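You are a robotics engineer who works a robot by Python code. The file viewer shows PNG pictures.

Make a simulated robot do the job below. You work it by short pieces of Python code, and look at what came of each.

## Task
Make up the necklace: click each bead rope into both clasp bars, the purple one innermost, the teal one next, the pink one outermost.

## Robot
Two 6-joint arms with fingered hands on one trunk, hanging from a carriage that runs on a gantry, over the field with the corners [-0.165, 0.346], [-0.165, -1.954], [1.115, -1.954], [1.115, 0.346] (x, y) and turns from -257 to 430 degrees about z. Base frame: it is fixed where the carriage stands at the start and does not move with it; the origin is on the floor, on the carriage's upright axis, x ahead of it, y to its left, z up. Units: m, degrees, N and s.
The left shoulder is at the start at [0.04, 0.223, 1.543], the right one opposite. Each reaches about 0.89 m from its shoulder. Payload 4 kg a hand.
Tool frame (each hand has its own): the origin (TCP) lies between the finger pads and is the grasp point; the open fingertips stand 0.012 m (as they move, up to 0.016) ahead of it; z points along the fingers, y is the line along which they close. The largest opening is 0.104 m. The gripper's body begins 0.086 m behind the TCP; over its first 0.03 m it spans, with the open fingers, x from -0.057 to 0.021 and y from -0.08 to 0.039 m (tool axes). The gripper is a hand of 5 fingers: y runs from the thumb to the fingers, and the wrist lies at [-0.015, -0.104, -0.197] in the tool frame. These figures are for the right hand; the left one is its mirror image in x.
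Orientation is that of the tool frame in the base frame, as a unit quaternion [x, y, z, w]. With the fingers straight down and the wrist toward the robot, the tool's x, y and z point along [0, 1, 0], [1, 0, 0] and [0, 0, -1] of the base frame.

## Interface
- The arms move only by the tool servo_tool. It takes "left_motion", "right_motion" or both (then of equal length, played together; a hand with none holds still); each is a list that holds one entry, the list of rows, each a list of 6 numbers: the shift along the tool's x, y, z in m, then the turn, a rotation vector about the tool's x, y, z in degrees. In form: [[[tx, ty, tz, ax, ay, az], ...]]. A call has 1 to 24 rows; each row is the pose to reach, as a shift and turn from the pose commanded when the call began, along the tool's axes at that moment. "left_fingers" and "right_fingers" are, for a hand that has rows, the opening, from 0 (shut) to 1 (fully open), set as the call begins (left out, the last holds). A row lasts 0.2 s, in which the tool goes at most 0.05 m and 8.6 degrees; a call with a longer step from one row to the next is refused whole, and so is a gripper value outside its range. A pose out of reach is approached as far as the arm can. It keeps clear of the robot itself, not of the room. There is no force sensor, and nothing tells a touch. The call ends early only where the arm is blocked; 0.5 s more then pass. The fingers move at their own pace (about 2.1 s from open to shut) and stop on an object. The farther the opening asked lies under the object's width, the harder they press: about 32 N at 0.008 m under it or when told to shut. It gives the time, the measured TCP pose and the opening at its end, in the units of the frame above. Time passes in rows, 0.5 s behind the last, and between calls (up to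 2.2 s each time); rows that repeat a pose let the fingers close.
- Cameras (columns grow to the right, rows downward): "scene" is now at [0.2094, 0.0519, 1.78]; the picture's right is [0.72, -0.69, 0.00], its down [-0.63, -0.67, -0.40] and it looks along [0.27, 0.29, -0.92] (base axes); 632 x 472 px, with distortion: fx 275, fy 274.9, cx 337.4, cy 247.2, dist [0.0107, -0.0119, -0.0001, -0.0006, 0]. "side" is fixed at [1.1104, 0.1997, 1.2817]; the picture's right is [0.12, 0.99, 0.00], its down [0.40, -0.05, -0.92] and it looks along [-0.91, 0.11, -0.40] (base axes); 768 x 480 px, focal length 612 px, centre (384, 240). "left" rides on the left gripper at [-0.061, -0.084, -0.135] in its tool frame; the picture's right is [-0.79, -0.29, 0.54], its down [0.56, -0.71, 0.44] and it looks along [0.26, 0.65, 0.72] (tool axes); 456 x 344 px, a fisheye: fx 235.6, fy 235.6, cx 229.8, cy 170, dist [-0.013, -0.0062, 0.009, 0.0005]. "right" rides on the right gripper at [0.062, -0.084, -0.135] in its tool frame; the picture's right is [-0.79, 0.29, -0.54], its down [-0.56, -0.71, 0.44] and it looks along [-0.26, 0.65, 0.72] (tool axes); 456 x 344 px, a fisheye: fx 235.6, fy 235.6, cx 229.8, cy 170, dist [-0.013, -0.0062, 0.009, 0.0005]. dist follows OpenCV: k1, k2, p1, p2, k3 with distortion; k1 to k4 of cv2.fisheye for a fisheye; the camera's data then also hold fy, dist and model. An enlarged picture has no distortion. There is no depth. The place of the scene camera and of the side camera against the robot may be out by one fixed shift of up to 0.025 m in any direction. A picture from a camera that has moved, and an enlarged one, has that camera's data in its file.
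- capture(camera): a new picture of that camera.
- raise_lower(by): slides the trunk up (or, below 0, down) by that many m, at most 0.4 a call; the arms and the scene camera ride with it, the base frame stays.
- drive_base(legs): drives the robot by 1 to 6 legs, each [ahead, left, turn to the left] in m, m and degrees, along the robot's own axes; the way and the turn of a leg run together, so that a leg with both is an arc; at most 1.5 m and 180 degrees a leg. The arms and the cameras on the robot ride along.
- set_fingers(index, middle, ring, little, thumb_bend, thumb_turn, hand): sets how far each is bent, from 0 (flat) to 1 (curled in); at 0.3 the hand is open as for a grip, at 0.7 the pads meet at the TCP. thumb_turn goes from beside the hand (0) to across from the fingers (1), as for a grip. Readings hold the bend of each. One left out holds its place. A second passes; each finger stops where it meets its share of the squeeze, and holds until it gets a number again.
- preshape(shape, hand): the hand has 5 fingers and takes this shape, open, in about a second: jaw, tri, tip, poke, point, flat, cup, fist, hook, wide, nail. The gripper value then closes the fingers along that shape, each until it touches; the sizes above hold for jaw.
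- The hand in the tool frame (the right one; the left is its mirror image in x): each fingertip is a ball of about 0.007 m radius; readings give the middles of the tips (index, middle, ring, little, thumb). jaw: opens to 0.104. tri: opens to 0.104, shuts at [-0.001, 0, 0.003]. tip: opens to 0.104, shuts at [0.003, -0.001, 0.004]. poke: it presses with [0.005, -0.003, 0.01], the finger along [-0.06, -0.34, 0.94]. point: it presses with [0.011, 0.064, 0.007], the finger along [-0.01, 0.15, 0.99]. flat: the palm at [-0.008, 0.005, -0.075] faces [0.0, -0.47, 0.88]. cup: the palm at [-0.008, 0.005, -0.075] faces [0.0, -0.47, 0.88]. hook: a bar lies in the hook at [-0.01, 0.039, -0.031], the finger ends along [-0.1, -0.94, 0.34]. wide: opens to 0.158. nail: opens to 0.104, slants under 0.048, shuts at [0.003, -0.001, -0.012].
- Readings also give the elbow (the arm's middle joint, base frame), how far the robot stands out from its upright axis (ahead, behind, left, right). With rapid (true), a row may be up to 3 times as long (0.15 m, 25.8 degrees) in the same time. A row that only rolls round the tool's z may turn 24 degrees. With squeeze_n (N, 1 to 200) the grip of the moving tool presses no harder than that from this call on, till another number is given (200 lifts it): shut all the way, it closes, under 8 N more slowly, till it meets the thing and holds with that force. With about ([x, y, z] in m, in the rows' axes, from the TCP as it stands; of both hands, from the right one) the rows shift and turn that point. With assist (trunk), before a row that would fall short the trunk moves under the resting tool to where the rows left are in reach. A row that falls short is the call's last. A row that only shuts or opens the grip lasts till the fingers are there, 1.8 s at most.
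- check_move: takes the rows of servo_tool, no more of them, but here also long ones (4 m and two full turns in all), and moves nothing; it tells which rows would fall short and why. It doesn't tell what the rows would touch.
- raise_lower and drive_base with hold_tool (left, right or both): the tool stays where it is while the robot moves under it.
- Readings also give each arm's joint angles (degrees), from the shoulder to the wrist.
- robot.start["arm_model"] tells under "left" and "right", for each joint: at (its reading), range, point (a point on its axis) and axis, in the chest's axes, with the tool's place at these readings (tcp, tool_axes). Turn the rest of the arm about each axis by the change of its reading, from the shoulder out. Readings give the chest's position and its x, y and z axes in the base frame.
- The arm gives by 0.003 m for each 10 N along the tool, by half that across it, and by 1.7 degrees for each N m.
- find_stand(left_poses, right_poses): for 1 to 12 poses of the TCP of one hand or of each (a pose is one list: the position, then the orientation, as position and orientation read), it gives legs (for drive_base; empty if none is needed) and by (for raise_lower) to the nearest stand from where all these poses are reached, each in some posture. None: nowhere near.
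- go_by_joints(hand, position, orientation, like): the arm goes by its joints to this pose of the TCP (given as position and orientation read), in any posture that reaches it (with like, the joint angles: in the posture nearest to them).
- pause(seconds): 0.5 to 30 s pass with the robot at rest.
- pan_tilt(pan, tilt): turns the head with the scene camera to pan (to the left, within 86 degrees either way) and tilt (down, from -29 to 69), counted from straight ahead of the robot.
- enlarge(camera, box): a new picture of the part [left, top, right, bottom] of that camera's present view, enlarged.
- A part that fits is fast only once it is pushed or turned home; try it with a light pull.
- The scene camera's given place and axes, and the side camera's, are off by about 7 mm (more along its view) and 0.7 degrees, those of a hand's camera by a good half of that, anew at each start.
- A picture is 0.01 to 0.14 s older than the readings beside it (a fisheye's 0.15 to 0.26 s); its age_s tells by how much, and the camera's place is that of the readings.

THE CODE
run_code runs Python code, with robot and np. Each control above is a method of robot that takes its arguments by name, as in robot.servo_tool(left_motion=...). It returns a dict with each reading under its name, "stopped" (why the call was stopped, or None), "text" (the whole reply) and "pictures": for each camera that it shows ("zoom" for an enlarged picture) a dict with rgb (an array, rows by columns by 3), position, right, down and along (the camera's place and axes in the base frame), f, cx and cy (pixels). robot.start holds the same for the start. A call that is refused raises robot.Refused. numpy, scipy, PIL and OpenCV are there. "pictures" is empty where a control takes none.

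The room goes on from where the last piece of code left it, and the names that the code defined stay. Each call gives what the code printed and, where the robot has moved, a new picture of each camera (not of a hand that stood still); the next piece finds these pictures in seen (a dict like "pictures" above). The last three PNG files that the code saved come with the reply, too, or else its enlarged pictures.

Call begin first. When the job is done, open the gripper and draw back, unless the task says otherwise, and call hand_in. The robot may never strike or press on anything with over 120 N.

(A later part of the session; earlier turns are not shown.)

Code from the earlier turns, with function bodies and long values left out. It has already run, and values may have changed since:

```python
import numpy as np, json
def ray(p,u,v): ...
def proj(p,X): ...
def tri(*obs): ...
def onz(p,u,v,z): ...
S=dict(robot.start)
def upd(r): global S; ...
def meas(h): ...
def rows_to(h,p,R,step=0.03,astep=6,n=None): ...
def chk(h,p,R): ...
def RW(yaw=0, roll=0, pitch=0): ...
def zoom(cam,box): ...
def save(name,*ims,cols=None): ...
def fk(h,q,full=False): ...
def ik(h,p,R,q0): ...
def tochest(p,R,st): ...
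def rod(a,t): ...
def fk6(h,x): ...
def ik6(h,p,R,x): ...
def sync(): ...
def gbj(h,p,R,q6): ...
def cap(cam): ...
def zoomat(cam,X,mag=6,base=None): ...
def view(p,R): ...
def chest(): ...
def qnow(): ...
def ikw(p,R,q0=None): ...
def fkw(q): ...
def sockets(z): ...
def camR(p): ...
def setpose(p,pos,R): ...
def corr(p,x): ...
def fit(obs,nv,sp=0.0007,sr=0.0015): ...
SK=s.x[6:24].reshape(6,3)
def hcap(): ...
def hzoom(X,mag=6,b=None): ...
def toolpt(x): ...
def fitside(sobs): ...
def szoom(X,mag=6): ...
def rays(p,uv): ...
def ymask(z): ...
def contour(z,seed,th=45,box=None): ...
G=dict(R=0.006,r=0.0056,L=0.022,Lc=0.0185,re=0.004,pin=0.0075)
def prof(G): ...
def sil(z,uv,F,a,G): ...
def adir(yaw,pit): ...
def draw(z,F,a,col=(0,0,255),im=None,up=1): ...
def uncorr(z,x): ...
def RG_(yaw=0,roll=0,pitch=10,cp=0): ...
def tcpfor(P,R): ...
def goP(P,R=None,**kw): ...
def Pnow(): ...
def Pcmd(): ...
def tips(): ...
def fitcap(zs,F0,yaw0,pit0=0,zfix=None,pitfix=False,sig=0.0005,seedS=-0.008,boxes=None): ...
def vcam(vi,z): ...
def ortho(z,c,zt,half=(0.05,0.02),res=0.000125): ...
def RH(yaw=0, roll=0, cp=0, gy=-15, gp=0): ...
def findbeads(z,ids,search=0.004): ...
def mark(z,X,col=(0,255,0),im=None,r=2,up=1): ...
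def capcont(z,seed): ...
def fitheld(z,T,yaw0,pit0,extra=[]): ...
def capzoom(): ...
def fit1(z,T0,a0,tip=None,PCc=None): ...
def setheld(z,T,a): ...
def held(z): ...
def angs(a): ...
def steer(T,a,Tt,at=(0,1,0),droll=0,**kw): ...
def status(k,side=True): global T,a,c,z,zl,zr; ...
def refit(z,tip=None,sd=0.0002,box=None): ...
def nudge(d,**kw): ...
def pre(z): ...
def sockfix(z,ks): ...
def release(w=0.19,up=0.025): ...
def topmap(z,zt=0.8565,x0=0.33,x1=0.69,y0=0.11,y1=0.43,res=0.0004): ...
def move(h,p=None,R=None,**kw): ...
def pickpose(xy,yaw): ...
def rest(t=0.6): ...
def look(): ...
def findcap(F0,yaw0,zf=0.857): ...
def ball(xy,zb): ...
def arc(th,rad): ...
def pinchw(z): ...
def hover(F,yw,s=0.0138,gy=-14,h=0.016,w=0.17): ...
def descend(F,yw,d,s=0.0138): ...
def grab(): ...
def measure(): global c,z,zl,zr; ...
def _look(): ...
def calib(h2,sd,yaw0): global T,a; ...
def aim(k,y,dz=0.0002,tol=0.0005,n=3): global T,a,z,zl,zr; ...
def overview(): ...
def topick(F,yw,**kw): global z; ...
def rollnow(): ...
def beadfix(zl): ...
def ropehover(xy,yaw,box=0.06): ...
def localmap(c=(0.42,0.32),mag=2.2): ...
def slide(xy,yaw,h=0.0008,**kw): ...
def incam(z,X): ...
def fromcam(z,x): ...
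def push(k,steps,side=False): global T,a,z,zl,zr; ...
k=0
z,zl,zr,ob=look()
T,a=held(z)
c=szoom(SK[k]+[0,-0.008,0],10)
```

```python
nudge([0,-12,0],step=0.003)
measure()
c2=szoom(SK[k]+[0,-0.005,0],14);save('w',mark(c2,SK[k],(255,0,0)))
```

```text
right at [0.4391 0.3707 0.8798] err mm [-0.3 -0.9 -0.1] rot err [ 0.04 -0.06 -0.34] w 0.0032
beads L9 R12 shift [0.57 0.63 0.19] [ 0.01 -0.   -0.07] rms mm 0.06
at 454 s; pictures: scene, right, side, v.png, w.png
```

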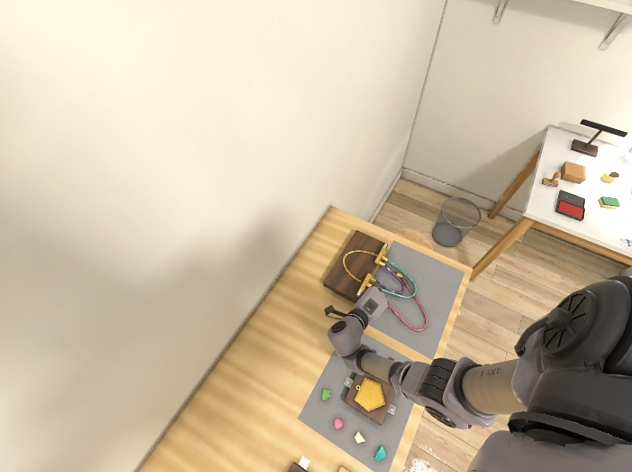

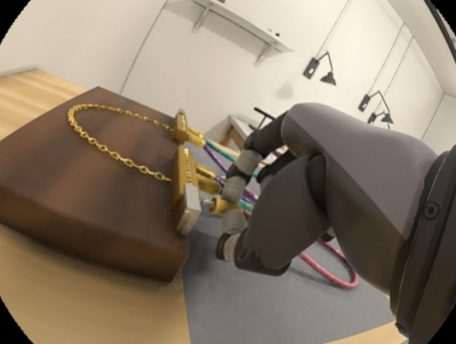

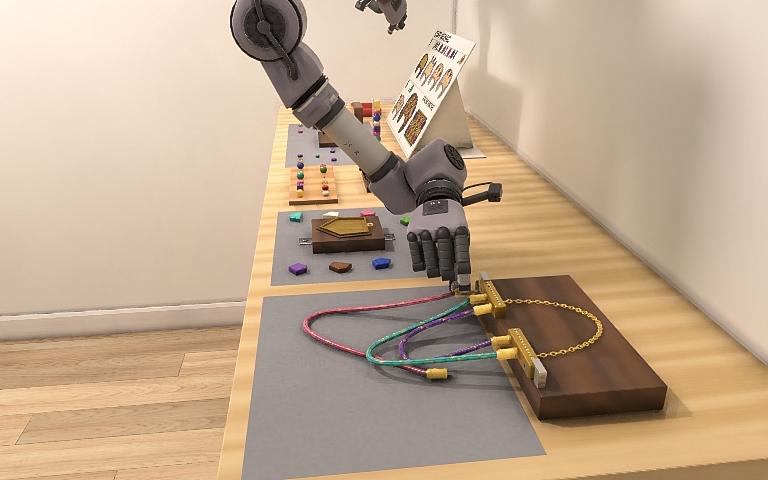

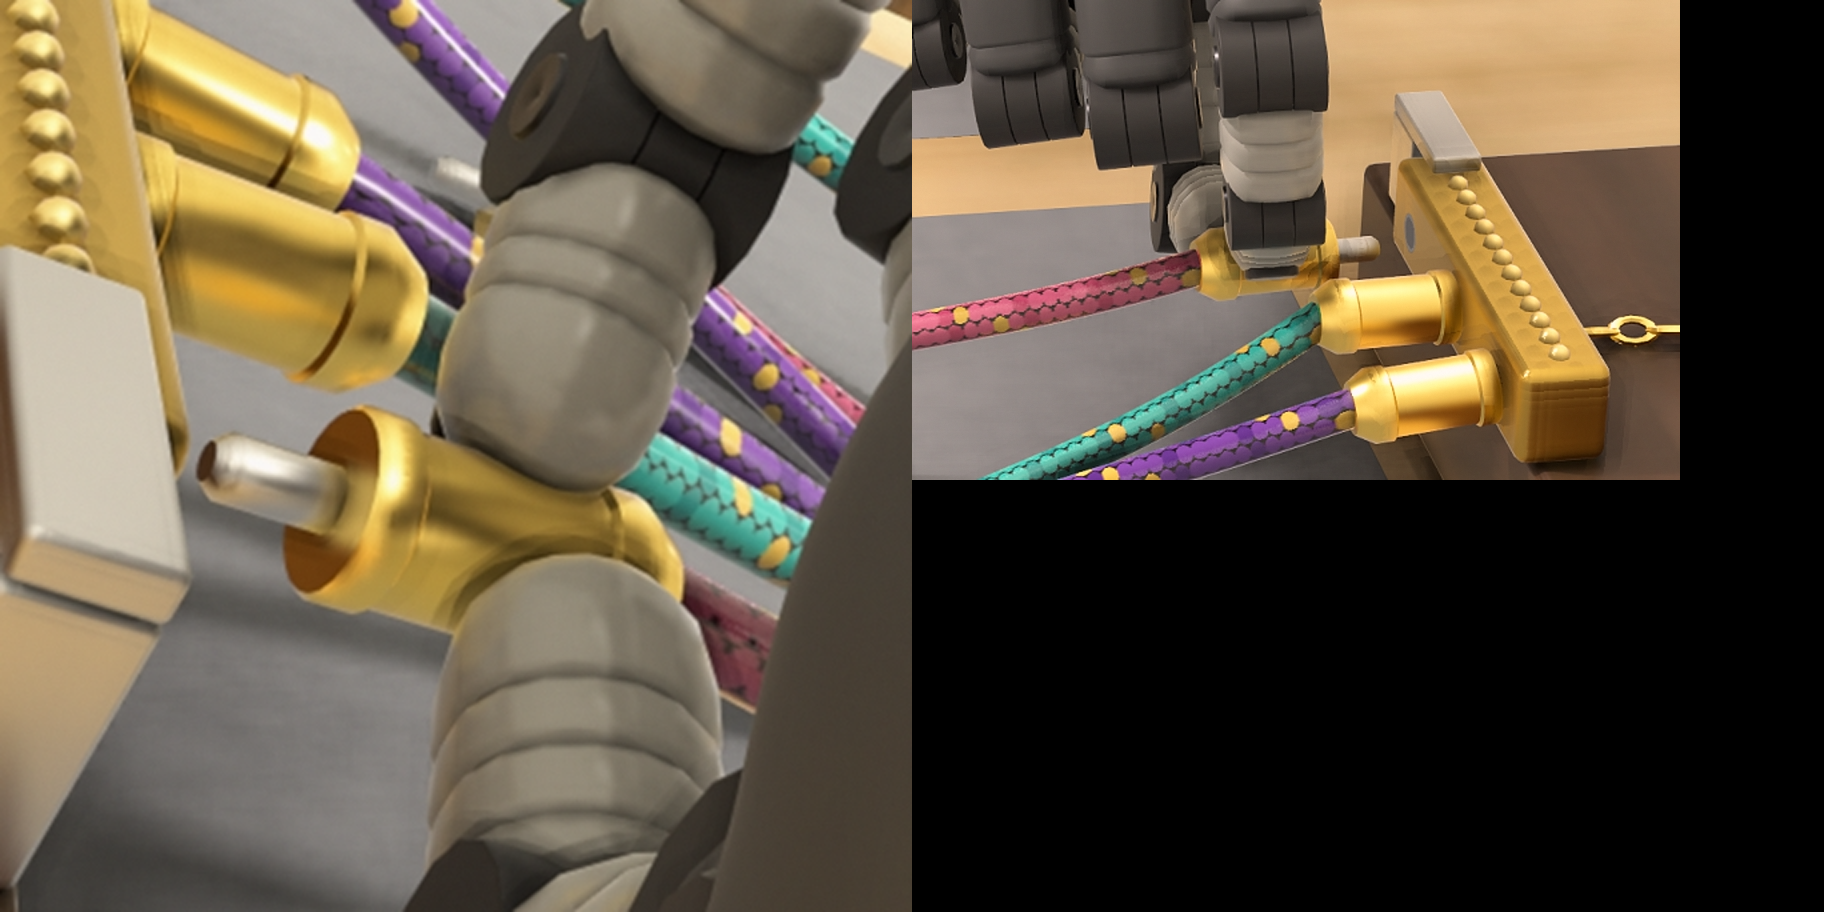

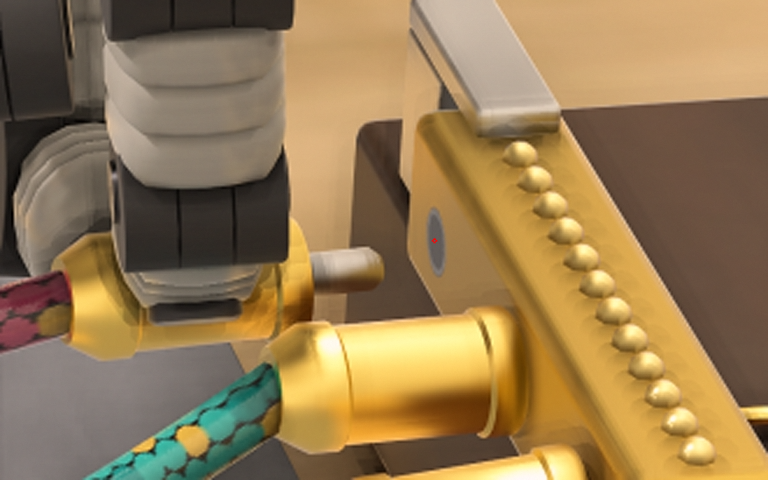

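```python
calib((206,462),(466,247),0);print(angs(a),rollnow(),(T-SK[k])*1e3)
aim(k,-0.0025,dz=0.0004)
c=szoom(SK[k]+[0,-0.005,0],14)
save('v',mark(z,SK[k],(255,0,0),draw(z,T-G['pin']*a,a,up=1.5),up=1.5),mark(c,SK[k]+[0,-0.0025,0],(255,0,0),mark(c,T)))
```

```text
tip [0.431  0.398  0.8872] [0.1911 0.1911]
yaw,pitch [ 0.5 -0. ] dT [ 0.01 -0.06  0.06] inl 0.59
in cam [-0.018   0.0206  0.1524] [-0.8501 -0.3387 -0.4033] axis to pinch mm [-1.7 -0.  -0.3] s -12.9
[ 0.5 -0. ] 32.16767123423541 [ 1.6252 -5.6289 -1.2909]
beads L11 R12 shift [0.9  1.21 0.61] [0.01 0.06 0.04] rms mm 0.07
  tip-socket [ 1.  -1.8  0.4] [ 0.4 -0.1]
beads L11 R12 shift [-0.41 -0.59  0.39] [-0.01 -0.01 -0.03] rms mm 0.08
  tip-socket [-0.  -2.3  0.4] [ 0.5 -0. ]
at 456 s; pictures: scene, right, side, w.png, v.png
```

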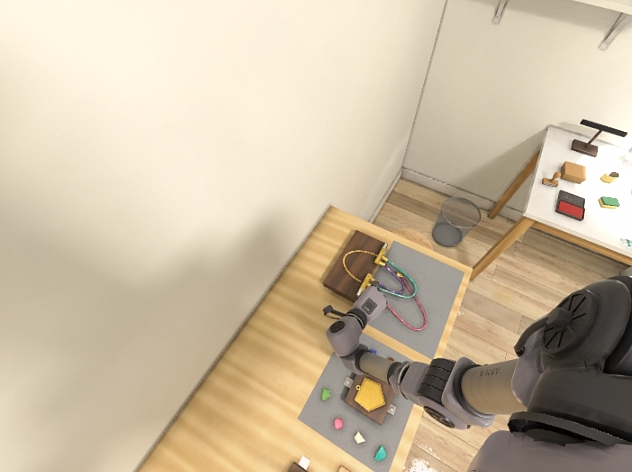

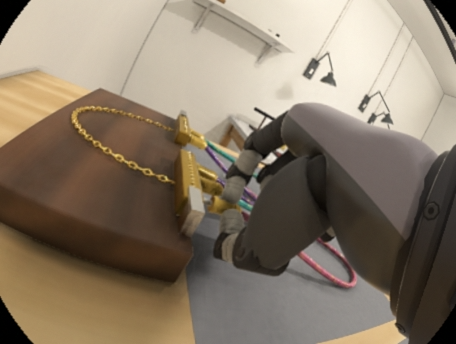

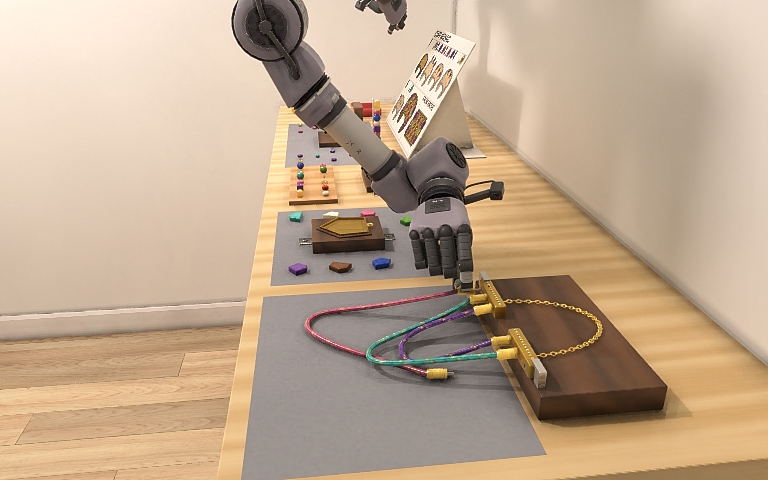

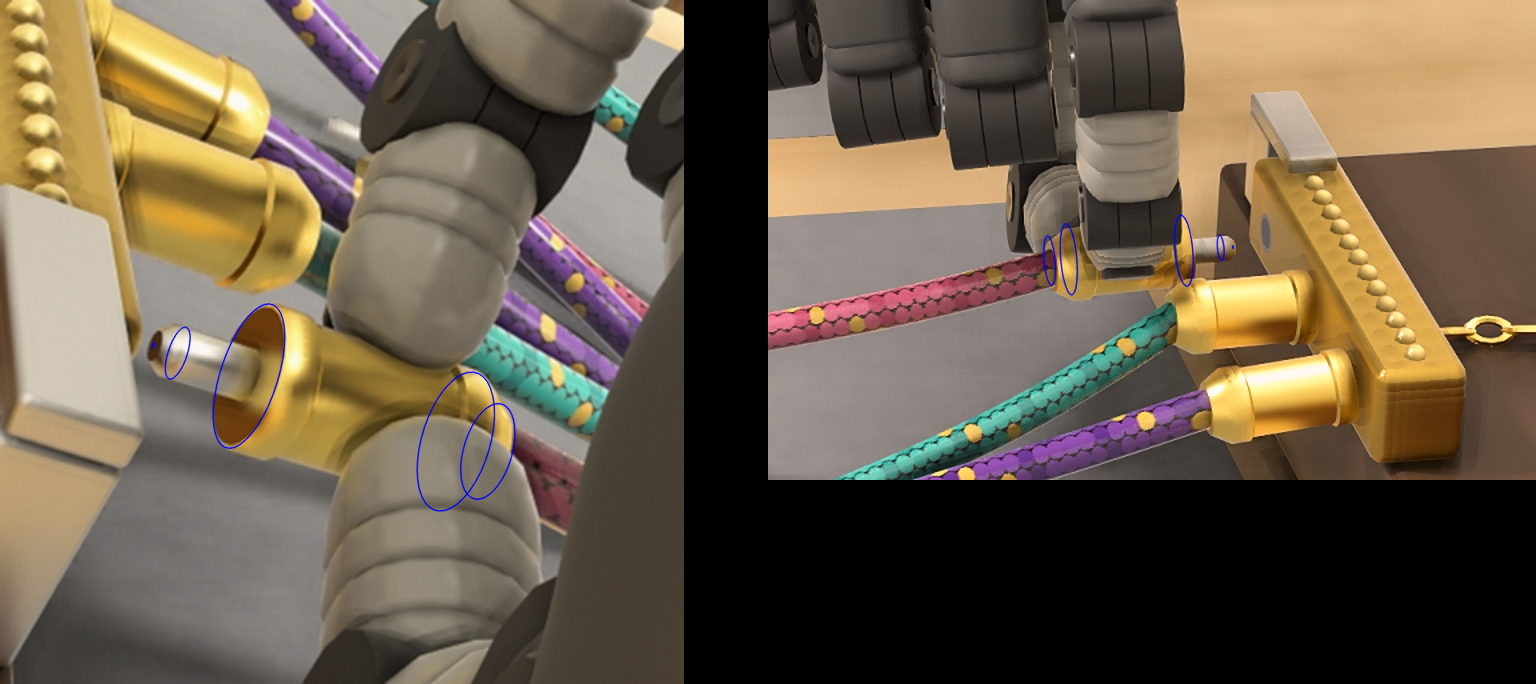

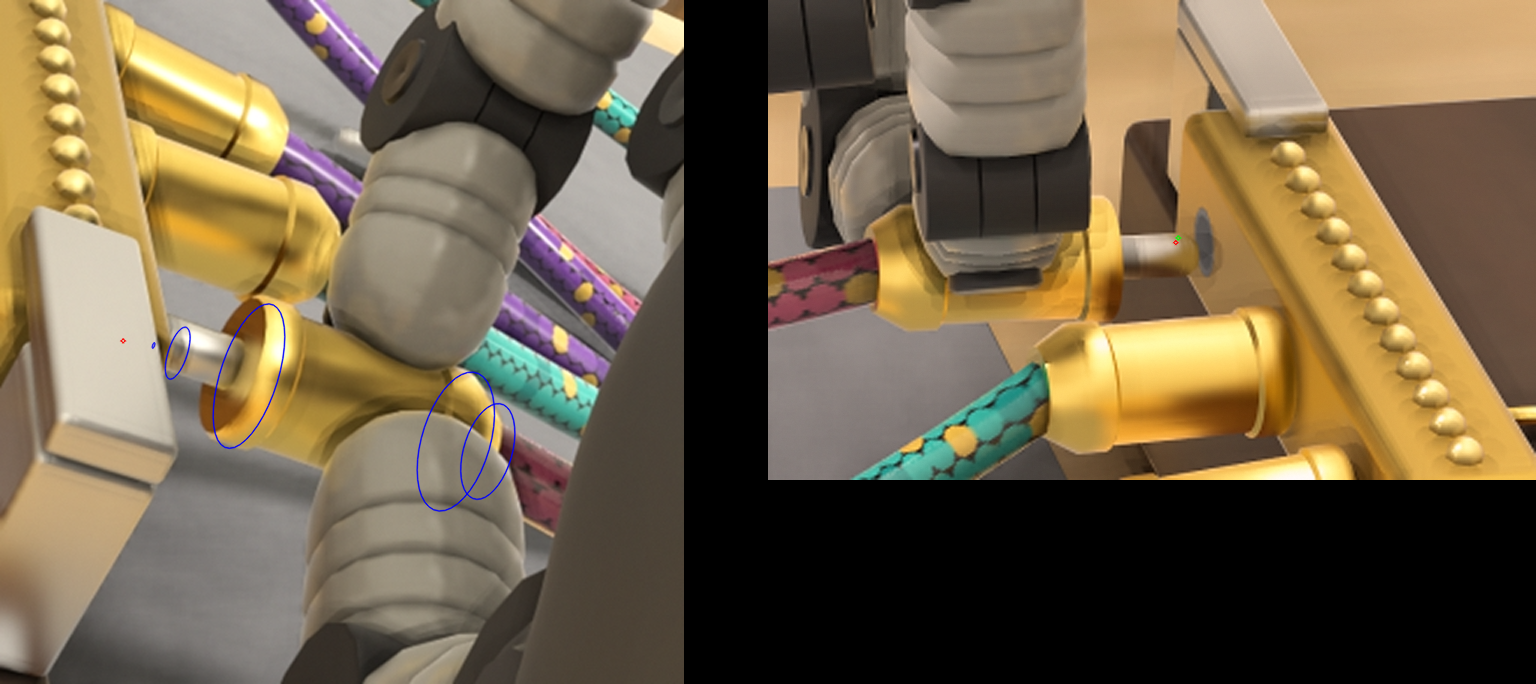

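```python
print(S['right_fingertips'],S['right_width'])
nudge([0,-5,0.5],step=0.003);print(S['right_fingertips'][0],S['right_fingertips'][4],S['right_width'])
rest(2.0);print(S['right_fingertips'][0],S['right_fingertips'][4],S['right_width'])
measure();print(S['right_fingertips'][0],S['right_fingertips'][4],S['right_width'])
```

```text
[[0.0068, 0.0072, -0.0113], [-0.0105, -0.0013, -0.0597], [-0.0276, -0.0043, -0.0658], [-0.0423, -0.0081, -0.0711], [0.0013, -0.0108, -0.0123]] 0.0035
right at [0.436  0.3685 0.8828] err mm [-0.7 -0.5  0.7] rot err [ 0.19 -0.08 -0.29] w 0.0036
[0.0068, 0.0072, -0.0113] [0.0013, -0.0108, -0.0123] 0.0036
[0.0057, 0.0064, -0.0124] [0.0002, -0.0112, -0.0127] 0.0036
beads L11 R12 shift [ 0.29  1.2  -0.59] [ 0.02  0.01 -0.06] rms mm 0.09
[0.0057, 0.0064, -0.0124] [0.0002, -0.0112, -0.0127] 0.0031
at 460 s; pictures: scene, right, side, v.png
```

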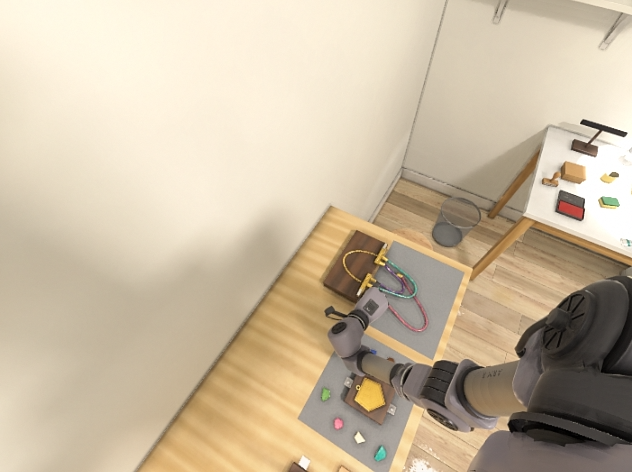

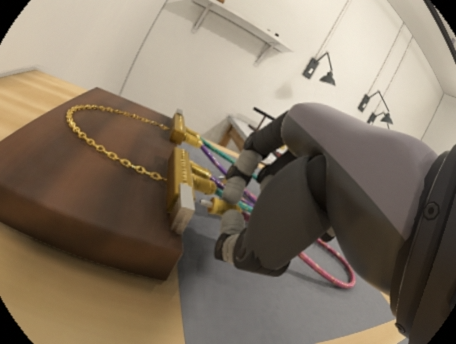

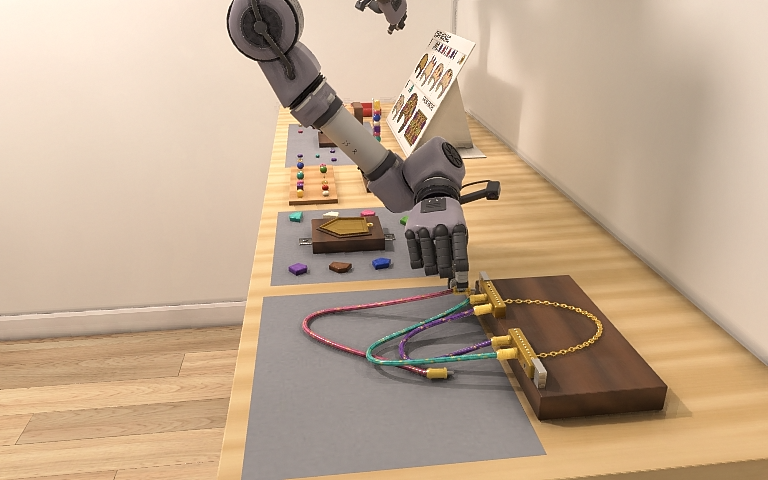

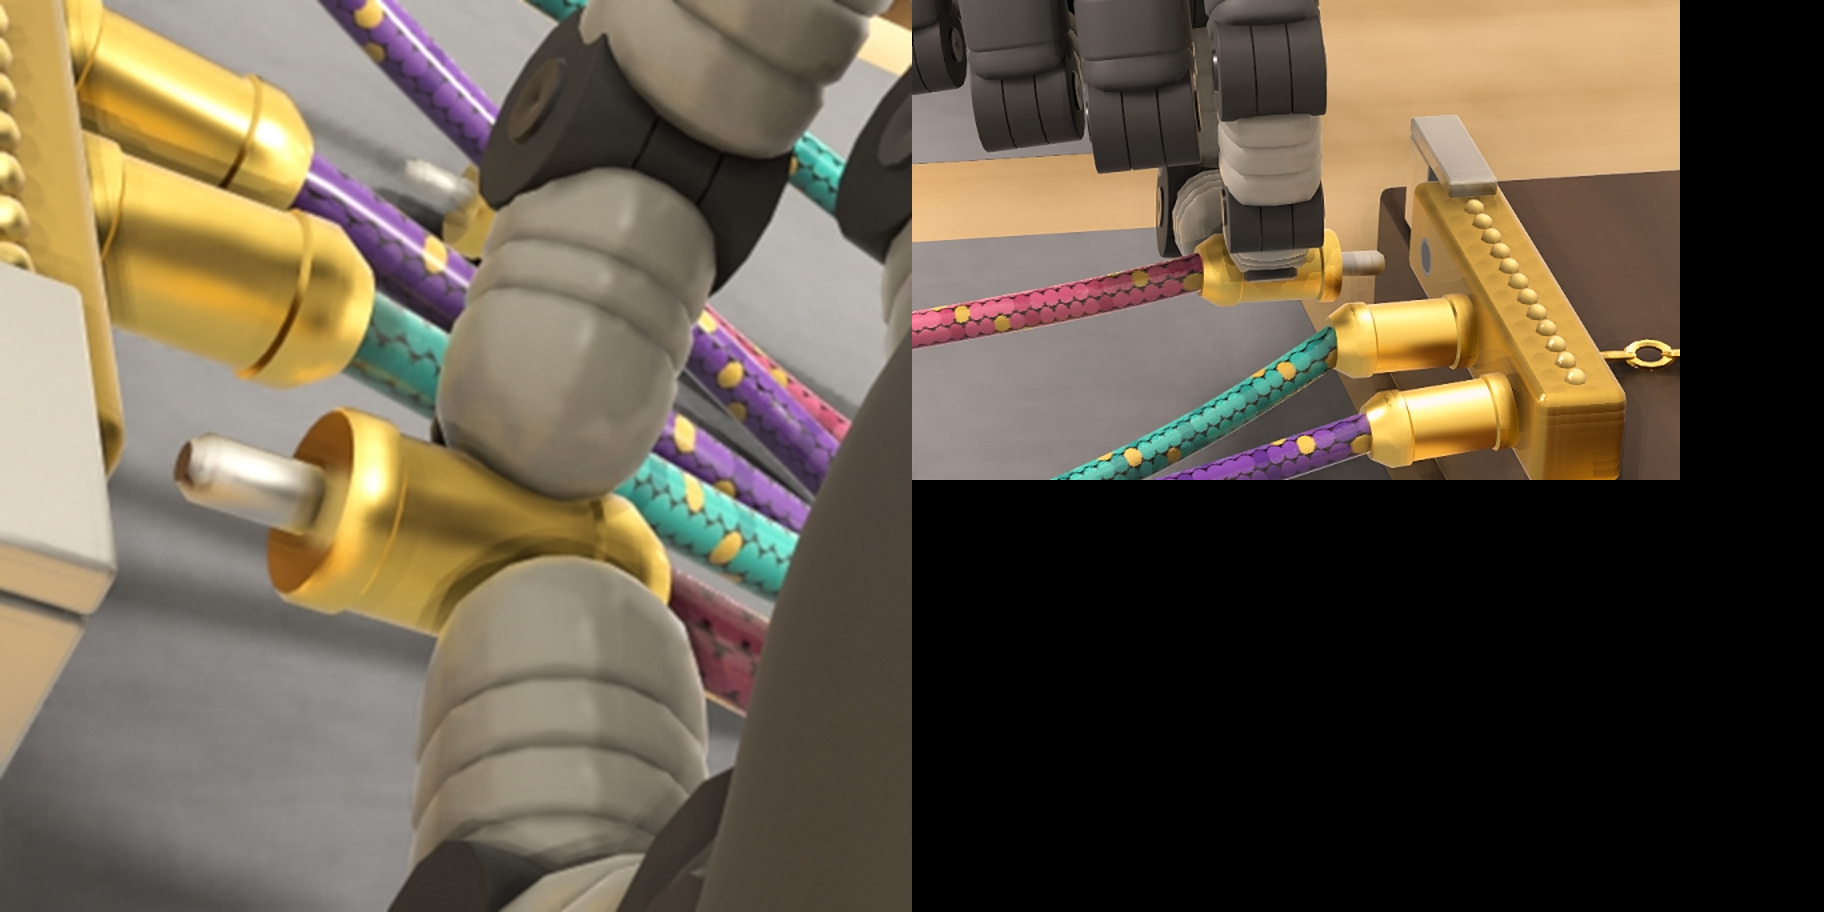

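```python
calib((184,461),(472,261),-2);print(angs(a),rollnow(),(T-SK[k])*1e3)
steer(T,a,SK[k]+[0,-0.002,0.0004],at=adir(np.radians(0),0),step=0.002,squeeze_n=8,fingers=0,hold=1)
z,zl,zr,ob=look();T,a=held(z);print(((T-SK[k])*1e3).round(1),angs(a),S['right_width'])
c=szoom(SK[k]+[0,-0.005,0],14)
save('v',mark(z,SK[k],(255,0,0),draw(z,T-G['pin']*a,a,up=1.5),up=1.5),mark(c,SK[k]+[0,-0.002,0],(255,0,0),mark(c,T)))
```

```text
tip [0.4296 0.3966 0.8884] [0.3494 0.3494]
yaw,pitch [-4.1 -2.5] dT [-0.01  0.01  0.02] inl 0.54
in cam [-0.0197  0.0207  0.1541] [-0.8838 -0.3397 -0.3218] axis to pinch mm [-2.3  0.1 -0.4] s -13.8
[-4.1 -2.5] 32.16767123423541 [ 0.1758 -7.0264 -0.1472]
right at [0.4391 0.3749 0.8812] err mm [ 0.6  0.  -0.3] rot err [0.12 0.16 0.15] w 0.0037
beads L11 R12 shift [-0.08 -0.    0.53] [-0.   -0.01  0.03] rms mm 0.06
[ 1.1 -1.8  0.1] [ 0.4 -0. ] 0.0037
at 462 s; pictures: scene, right, side, w.png, v.png
```

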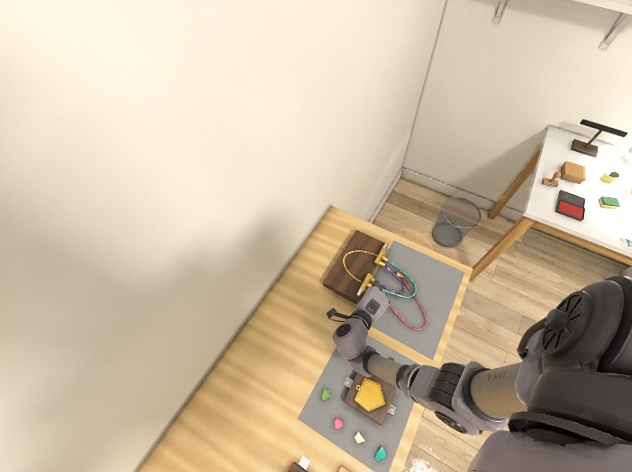

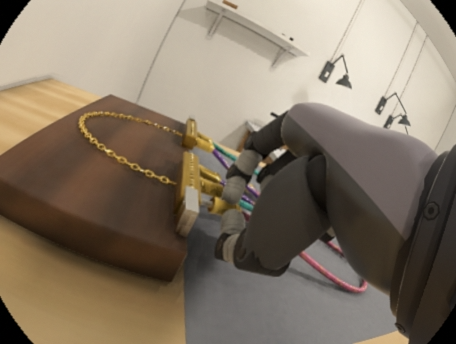

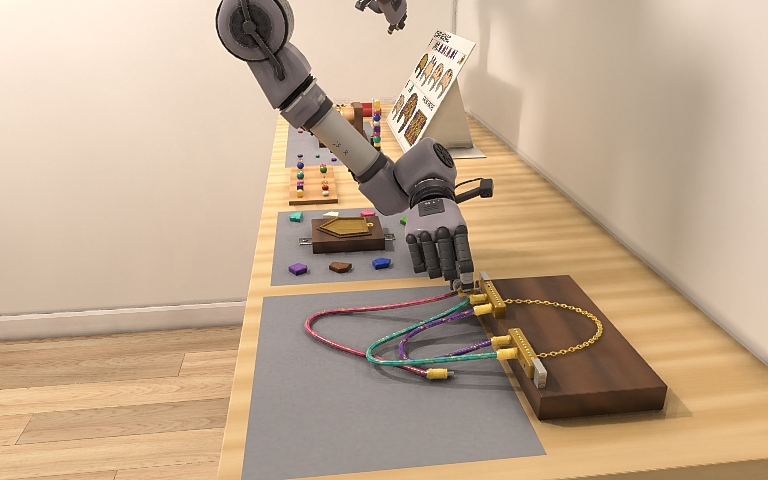

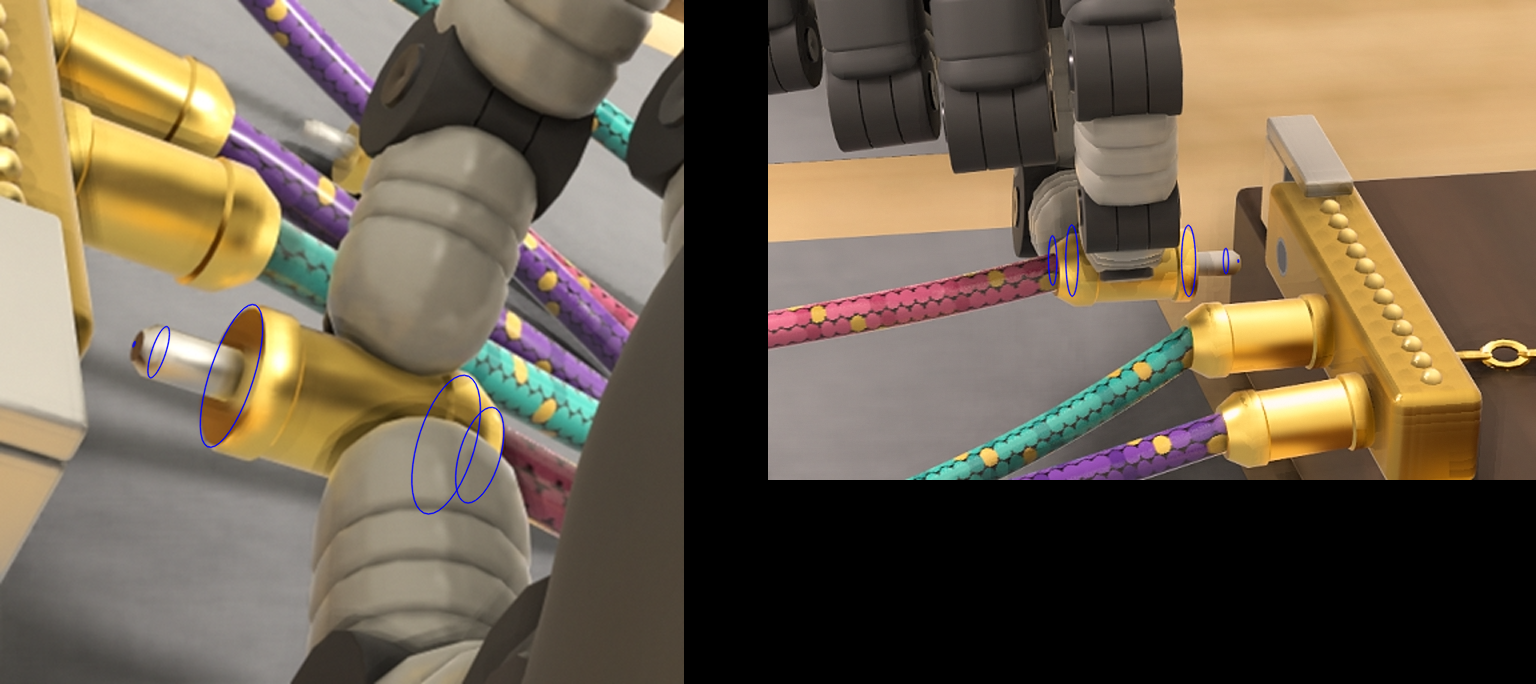

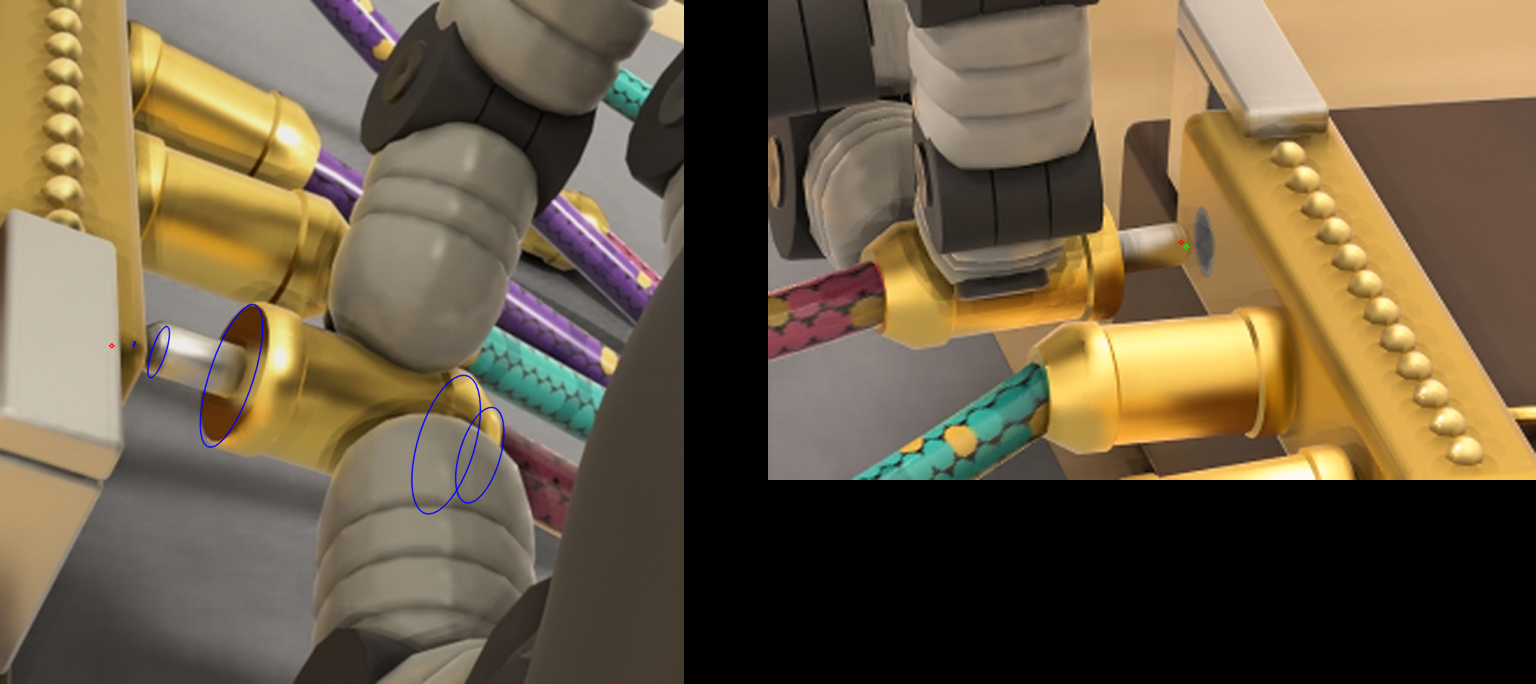

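```python
nudge([-0.9,0,-0.3],hold=0)
push(k,[[0,4.5,0]],side=True);print(S['right_width'])
```

```text
right at [0.4371 0.3747 0.8806] err mm [-0.5 -0.2 -0.6] rot err [0.12 0.16 0.15] w 0.0037
right at [0.4375 0.3779 0.8826] err mm [-0.1 -1.5  1.4] rot err [0.12 0.16 0.15] w 0.0035
beads L9 R11 shift [-0.3   0.4  -0.82] [0.01 0.03 0.04] rms mm 0.07
  model tip [0.3 2.1 0.4] lag -1.0
0.0034
at 464 s; pictures: scene, right, side, v.png
```

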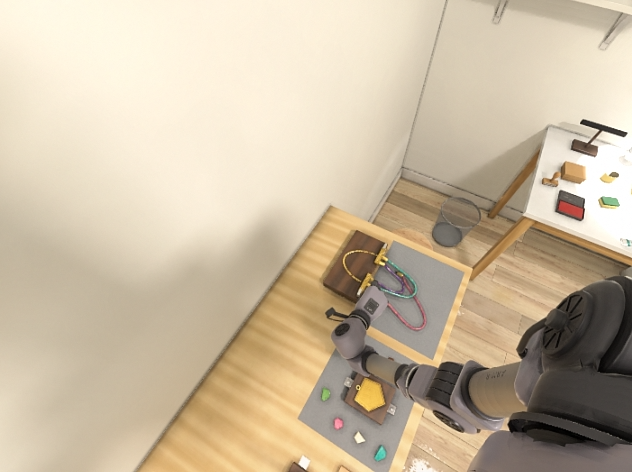

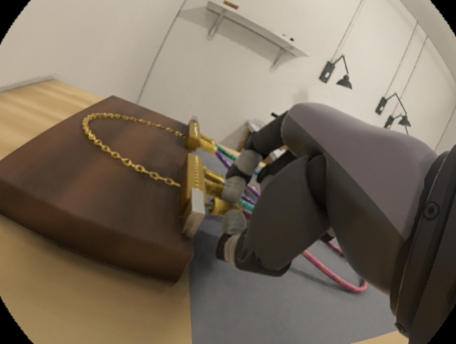

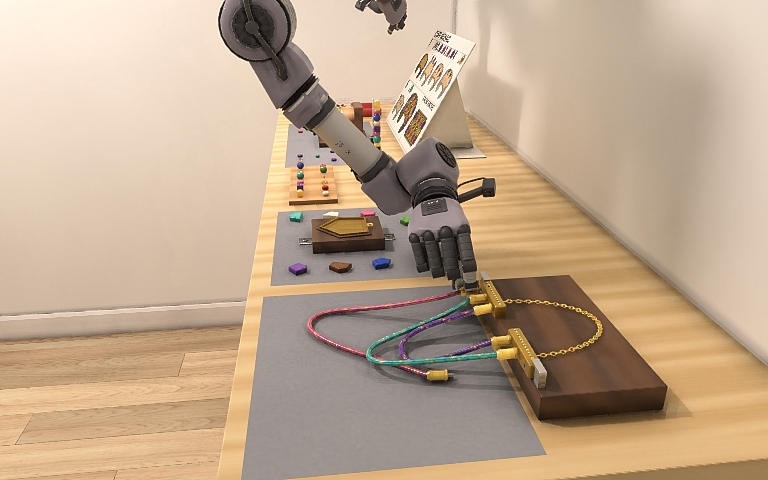

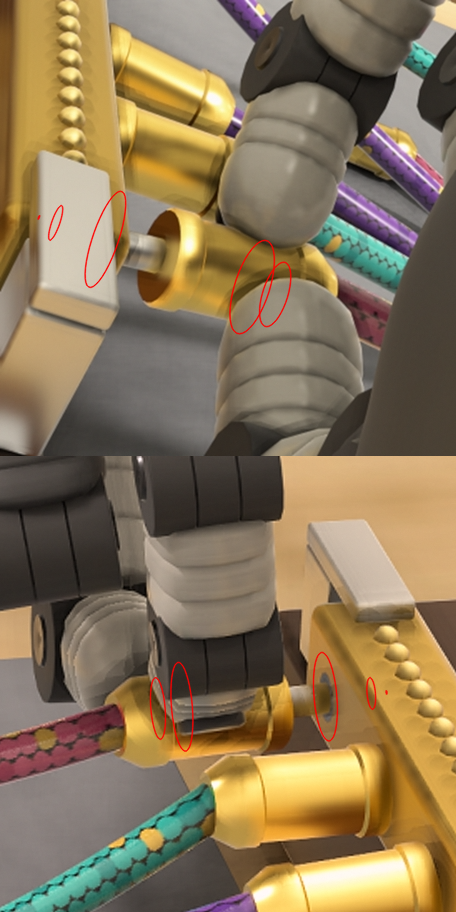

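```python
push(k,[[0,3,0],[0,3,0]],side=True);print(S['right_width'])
```

```text
right at [0.4377 0.3802 0.8818] err mm [ 0.1 -2.2  0.6] rot err [0.07 0.07 0.03] w 0.0034
beads L11 R11 shift [0.75 0.03 0.72] [-0.    0.04 -0.03] rms mm 0.07
  model tip [-0.8  3.6  0.3] lag -2.1
right at [0.4385 0.3821 0.883 ] err mm [ 0.9 -3.3  1.8] rot err [-0.03  0.17  0.1 ] w 0.0033
beads L11 R12 shift [ 0.17 -0.46  0.35] [-0.01  0.05 -0.01] rms mm 0.08
  model tip [-0.6  6.1 -0.1] lag -3.2
0.0034
at 467 s; pictures: scene, right, side, v.png
```

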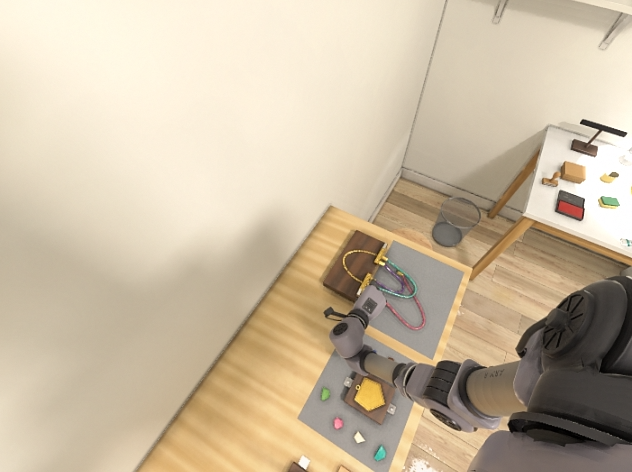

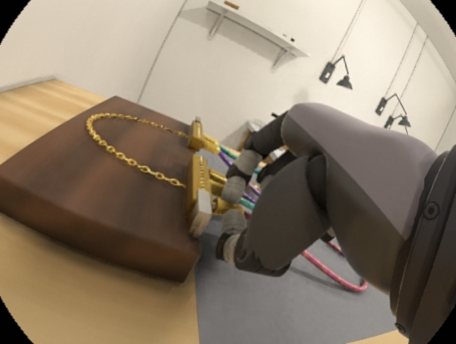

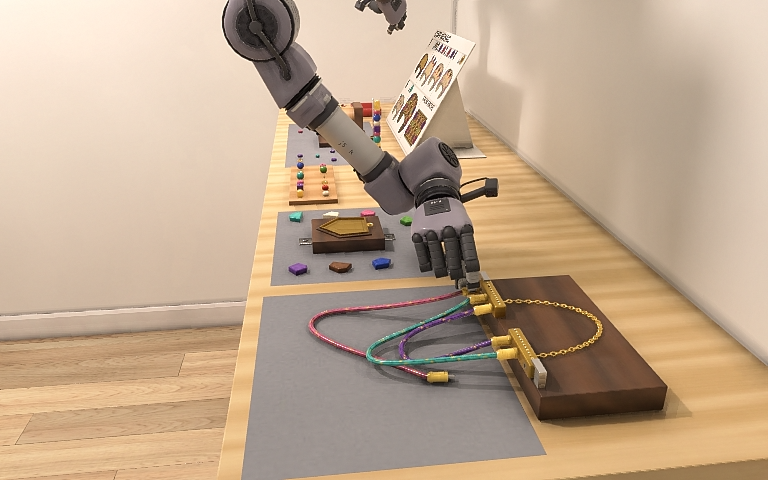

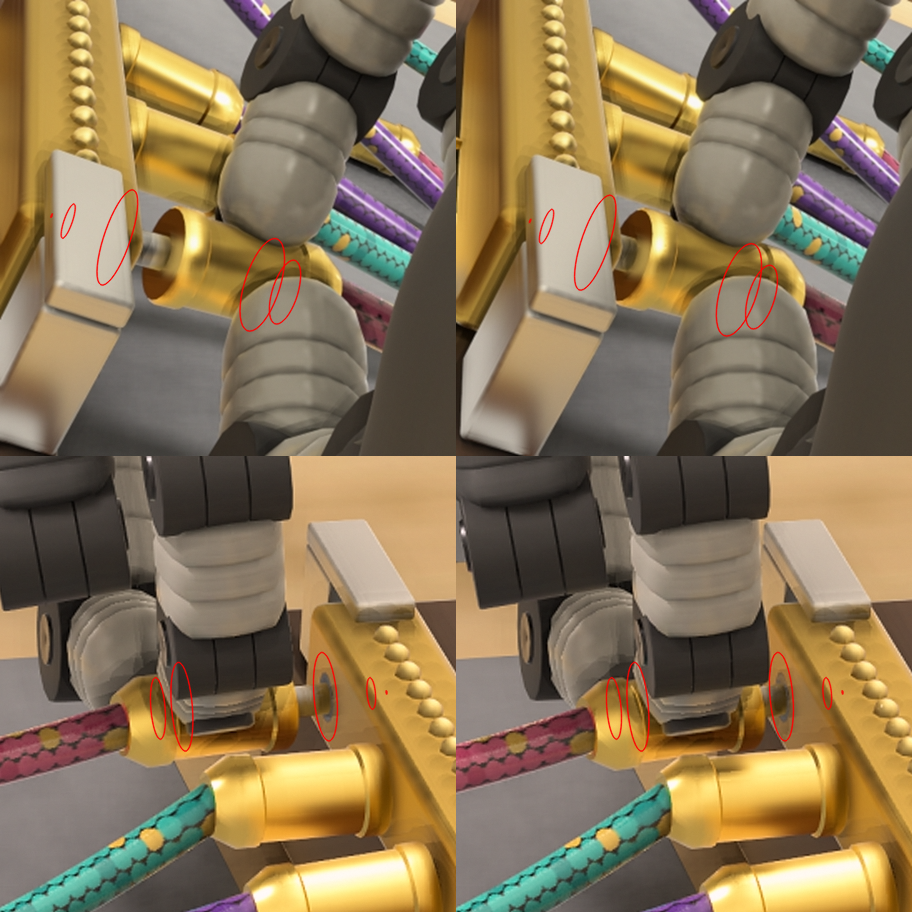

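```python
move('right',squeeze_n=12,fingers=0,hold=1)
push(k,[[0,3,0],[0,2.5,0]],side=True);print(S['right_width'])
```

```text
right at [0.4382 0.3825 0.8829] err mm [ 0.6 -2.9  1.7] rot err [-0.1   0.26  0.09] w 0.0033
right at [0.4361 0.3833 0.8812] err mm [-1.5 -5.1 -0. ] rot err [-0.33  0.03 -0.08] w 0.0031
beads L10 R12 shift [0.49 1.16 0.42] [0.01 0.03 0.05] rms mm 0.08
  model tip [-0.7  7.4 -0.8] lag -4.9
right at [0.4379 0.3847 0.8815] err mm [ 0.3 -6.2  0.3] rot err [-0.19  0.19  0.06] w 0.0031
beads L10 R11 shift [ 0.07  1.39 -0.87] [0.03 0.04 0.04] rms mm 0.08
  model tip [-1.1  9.2 -0.7] lag -6.0
0.0029
at 471 s; pictures: scene, right, side, v.png
```

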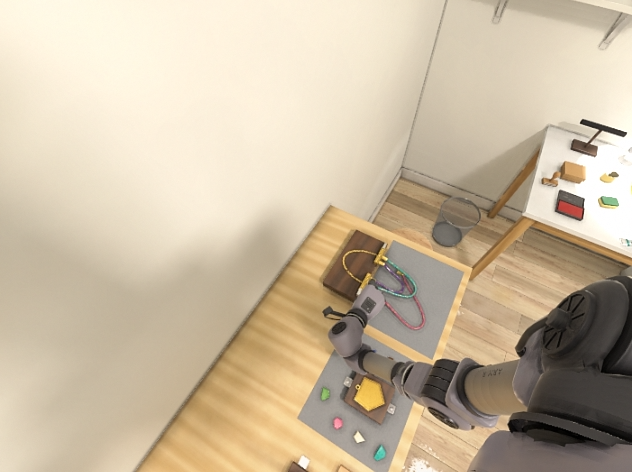

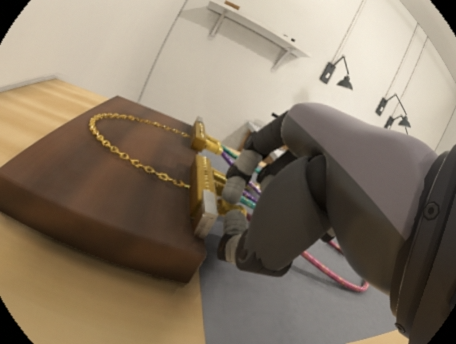

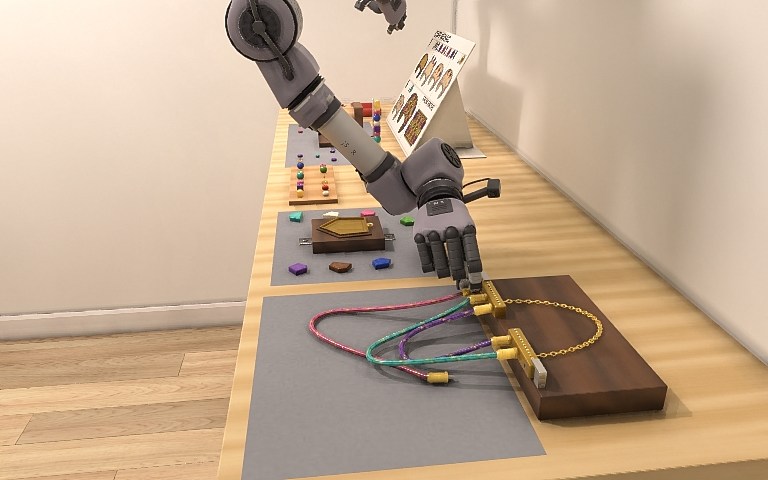

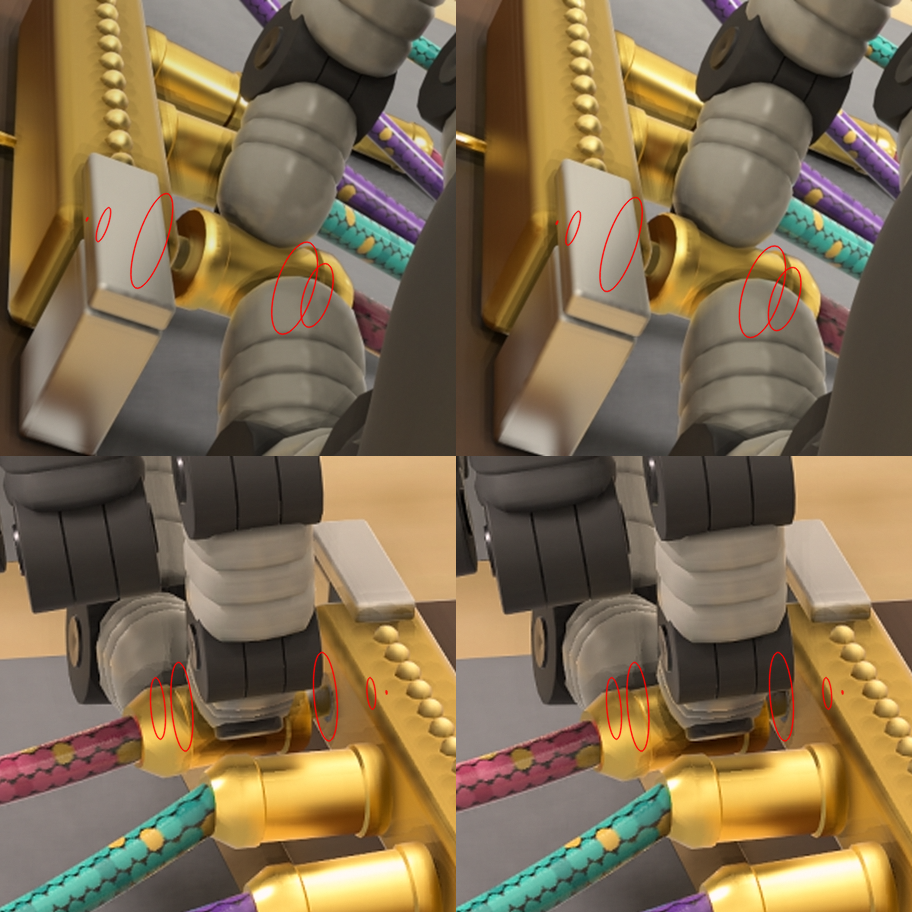

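```python
nudge([0,-3,0],hold=0)
push(k,[[-1.7,0,0.8],[-1.5,0,0.6]],side=True);print(S['right_width'])
```

```text
right at [0.4378 0.3847 0.882 ] err mm [ 0.2 -3.2  0.8] rot err [-0.17  0.34  0.07] w 0.0029
right at [0.4365 0.3854 0.8815] err mm [ 0.6 -2.5 -0.5] rot err [-0.17  0.34  0.07] w 0.0031
beads L10 R12 shift [0.49 1.32 0.22] [0.02 0.   0.  ] rms mm 0.07
  model tip [-1.7  8.7  0.2] lag -2.5
right at [0.4333 0.3847 0.8832] err mm [-1.1 -3.2  0.6] rot err [-0.17  0.34  0.07] w 0.0035
beads L11 R12 shift [-0.19  0.75 -0.19] [0.01 0.02 0.02] rms mm 0.09
  model tip [-3.5  8.7  0.4] lag -3.2
0.0035
at 475 s; pictures: scene, right, side, v.png
```

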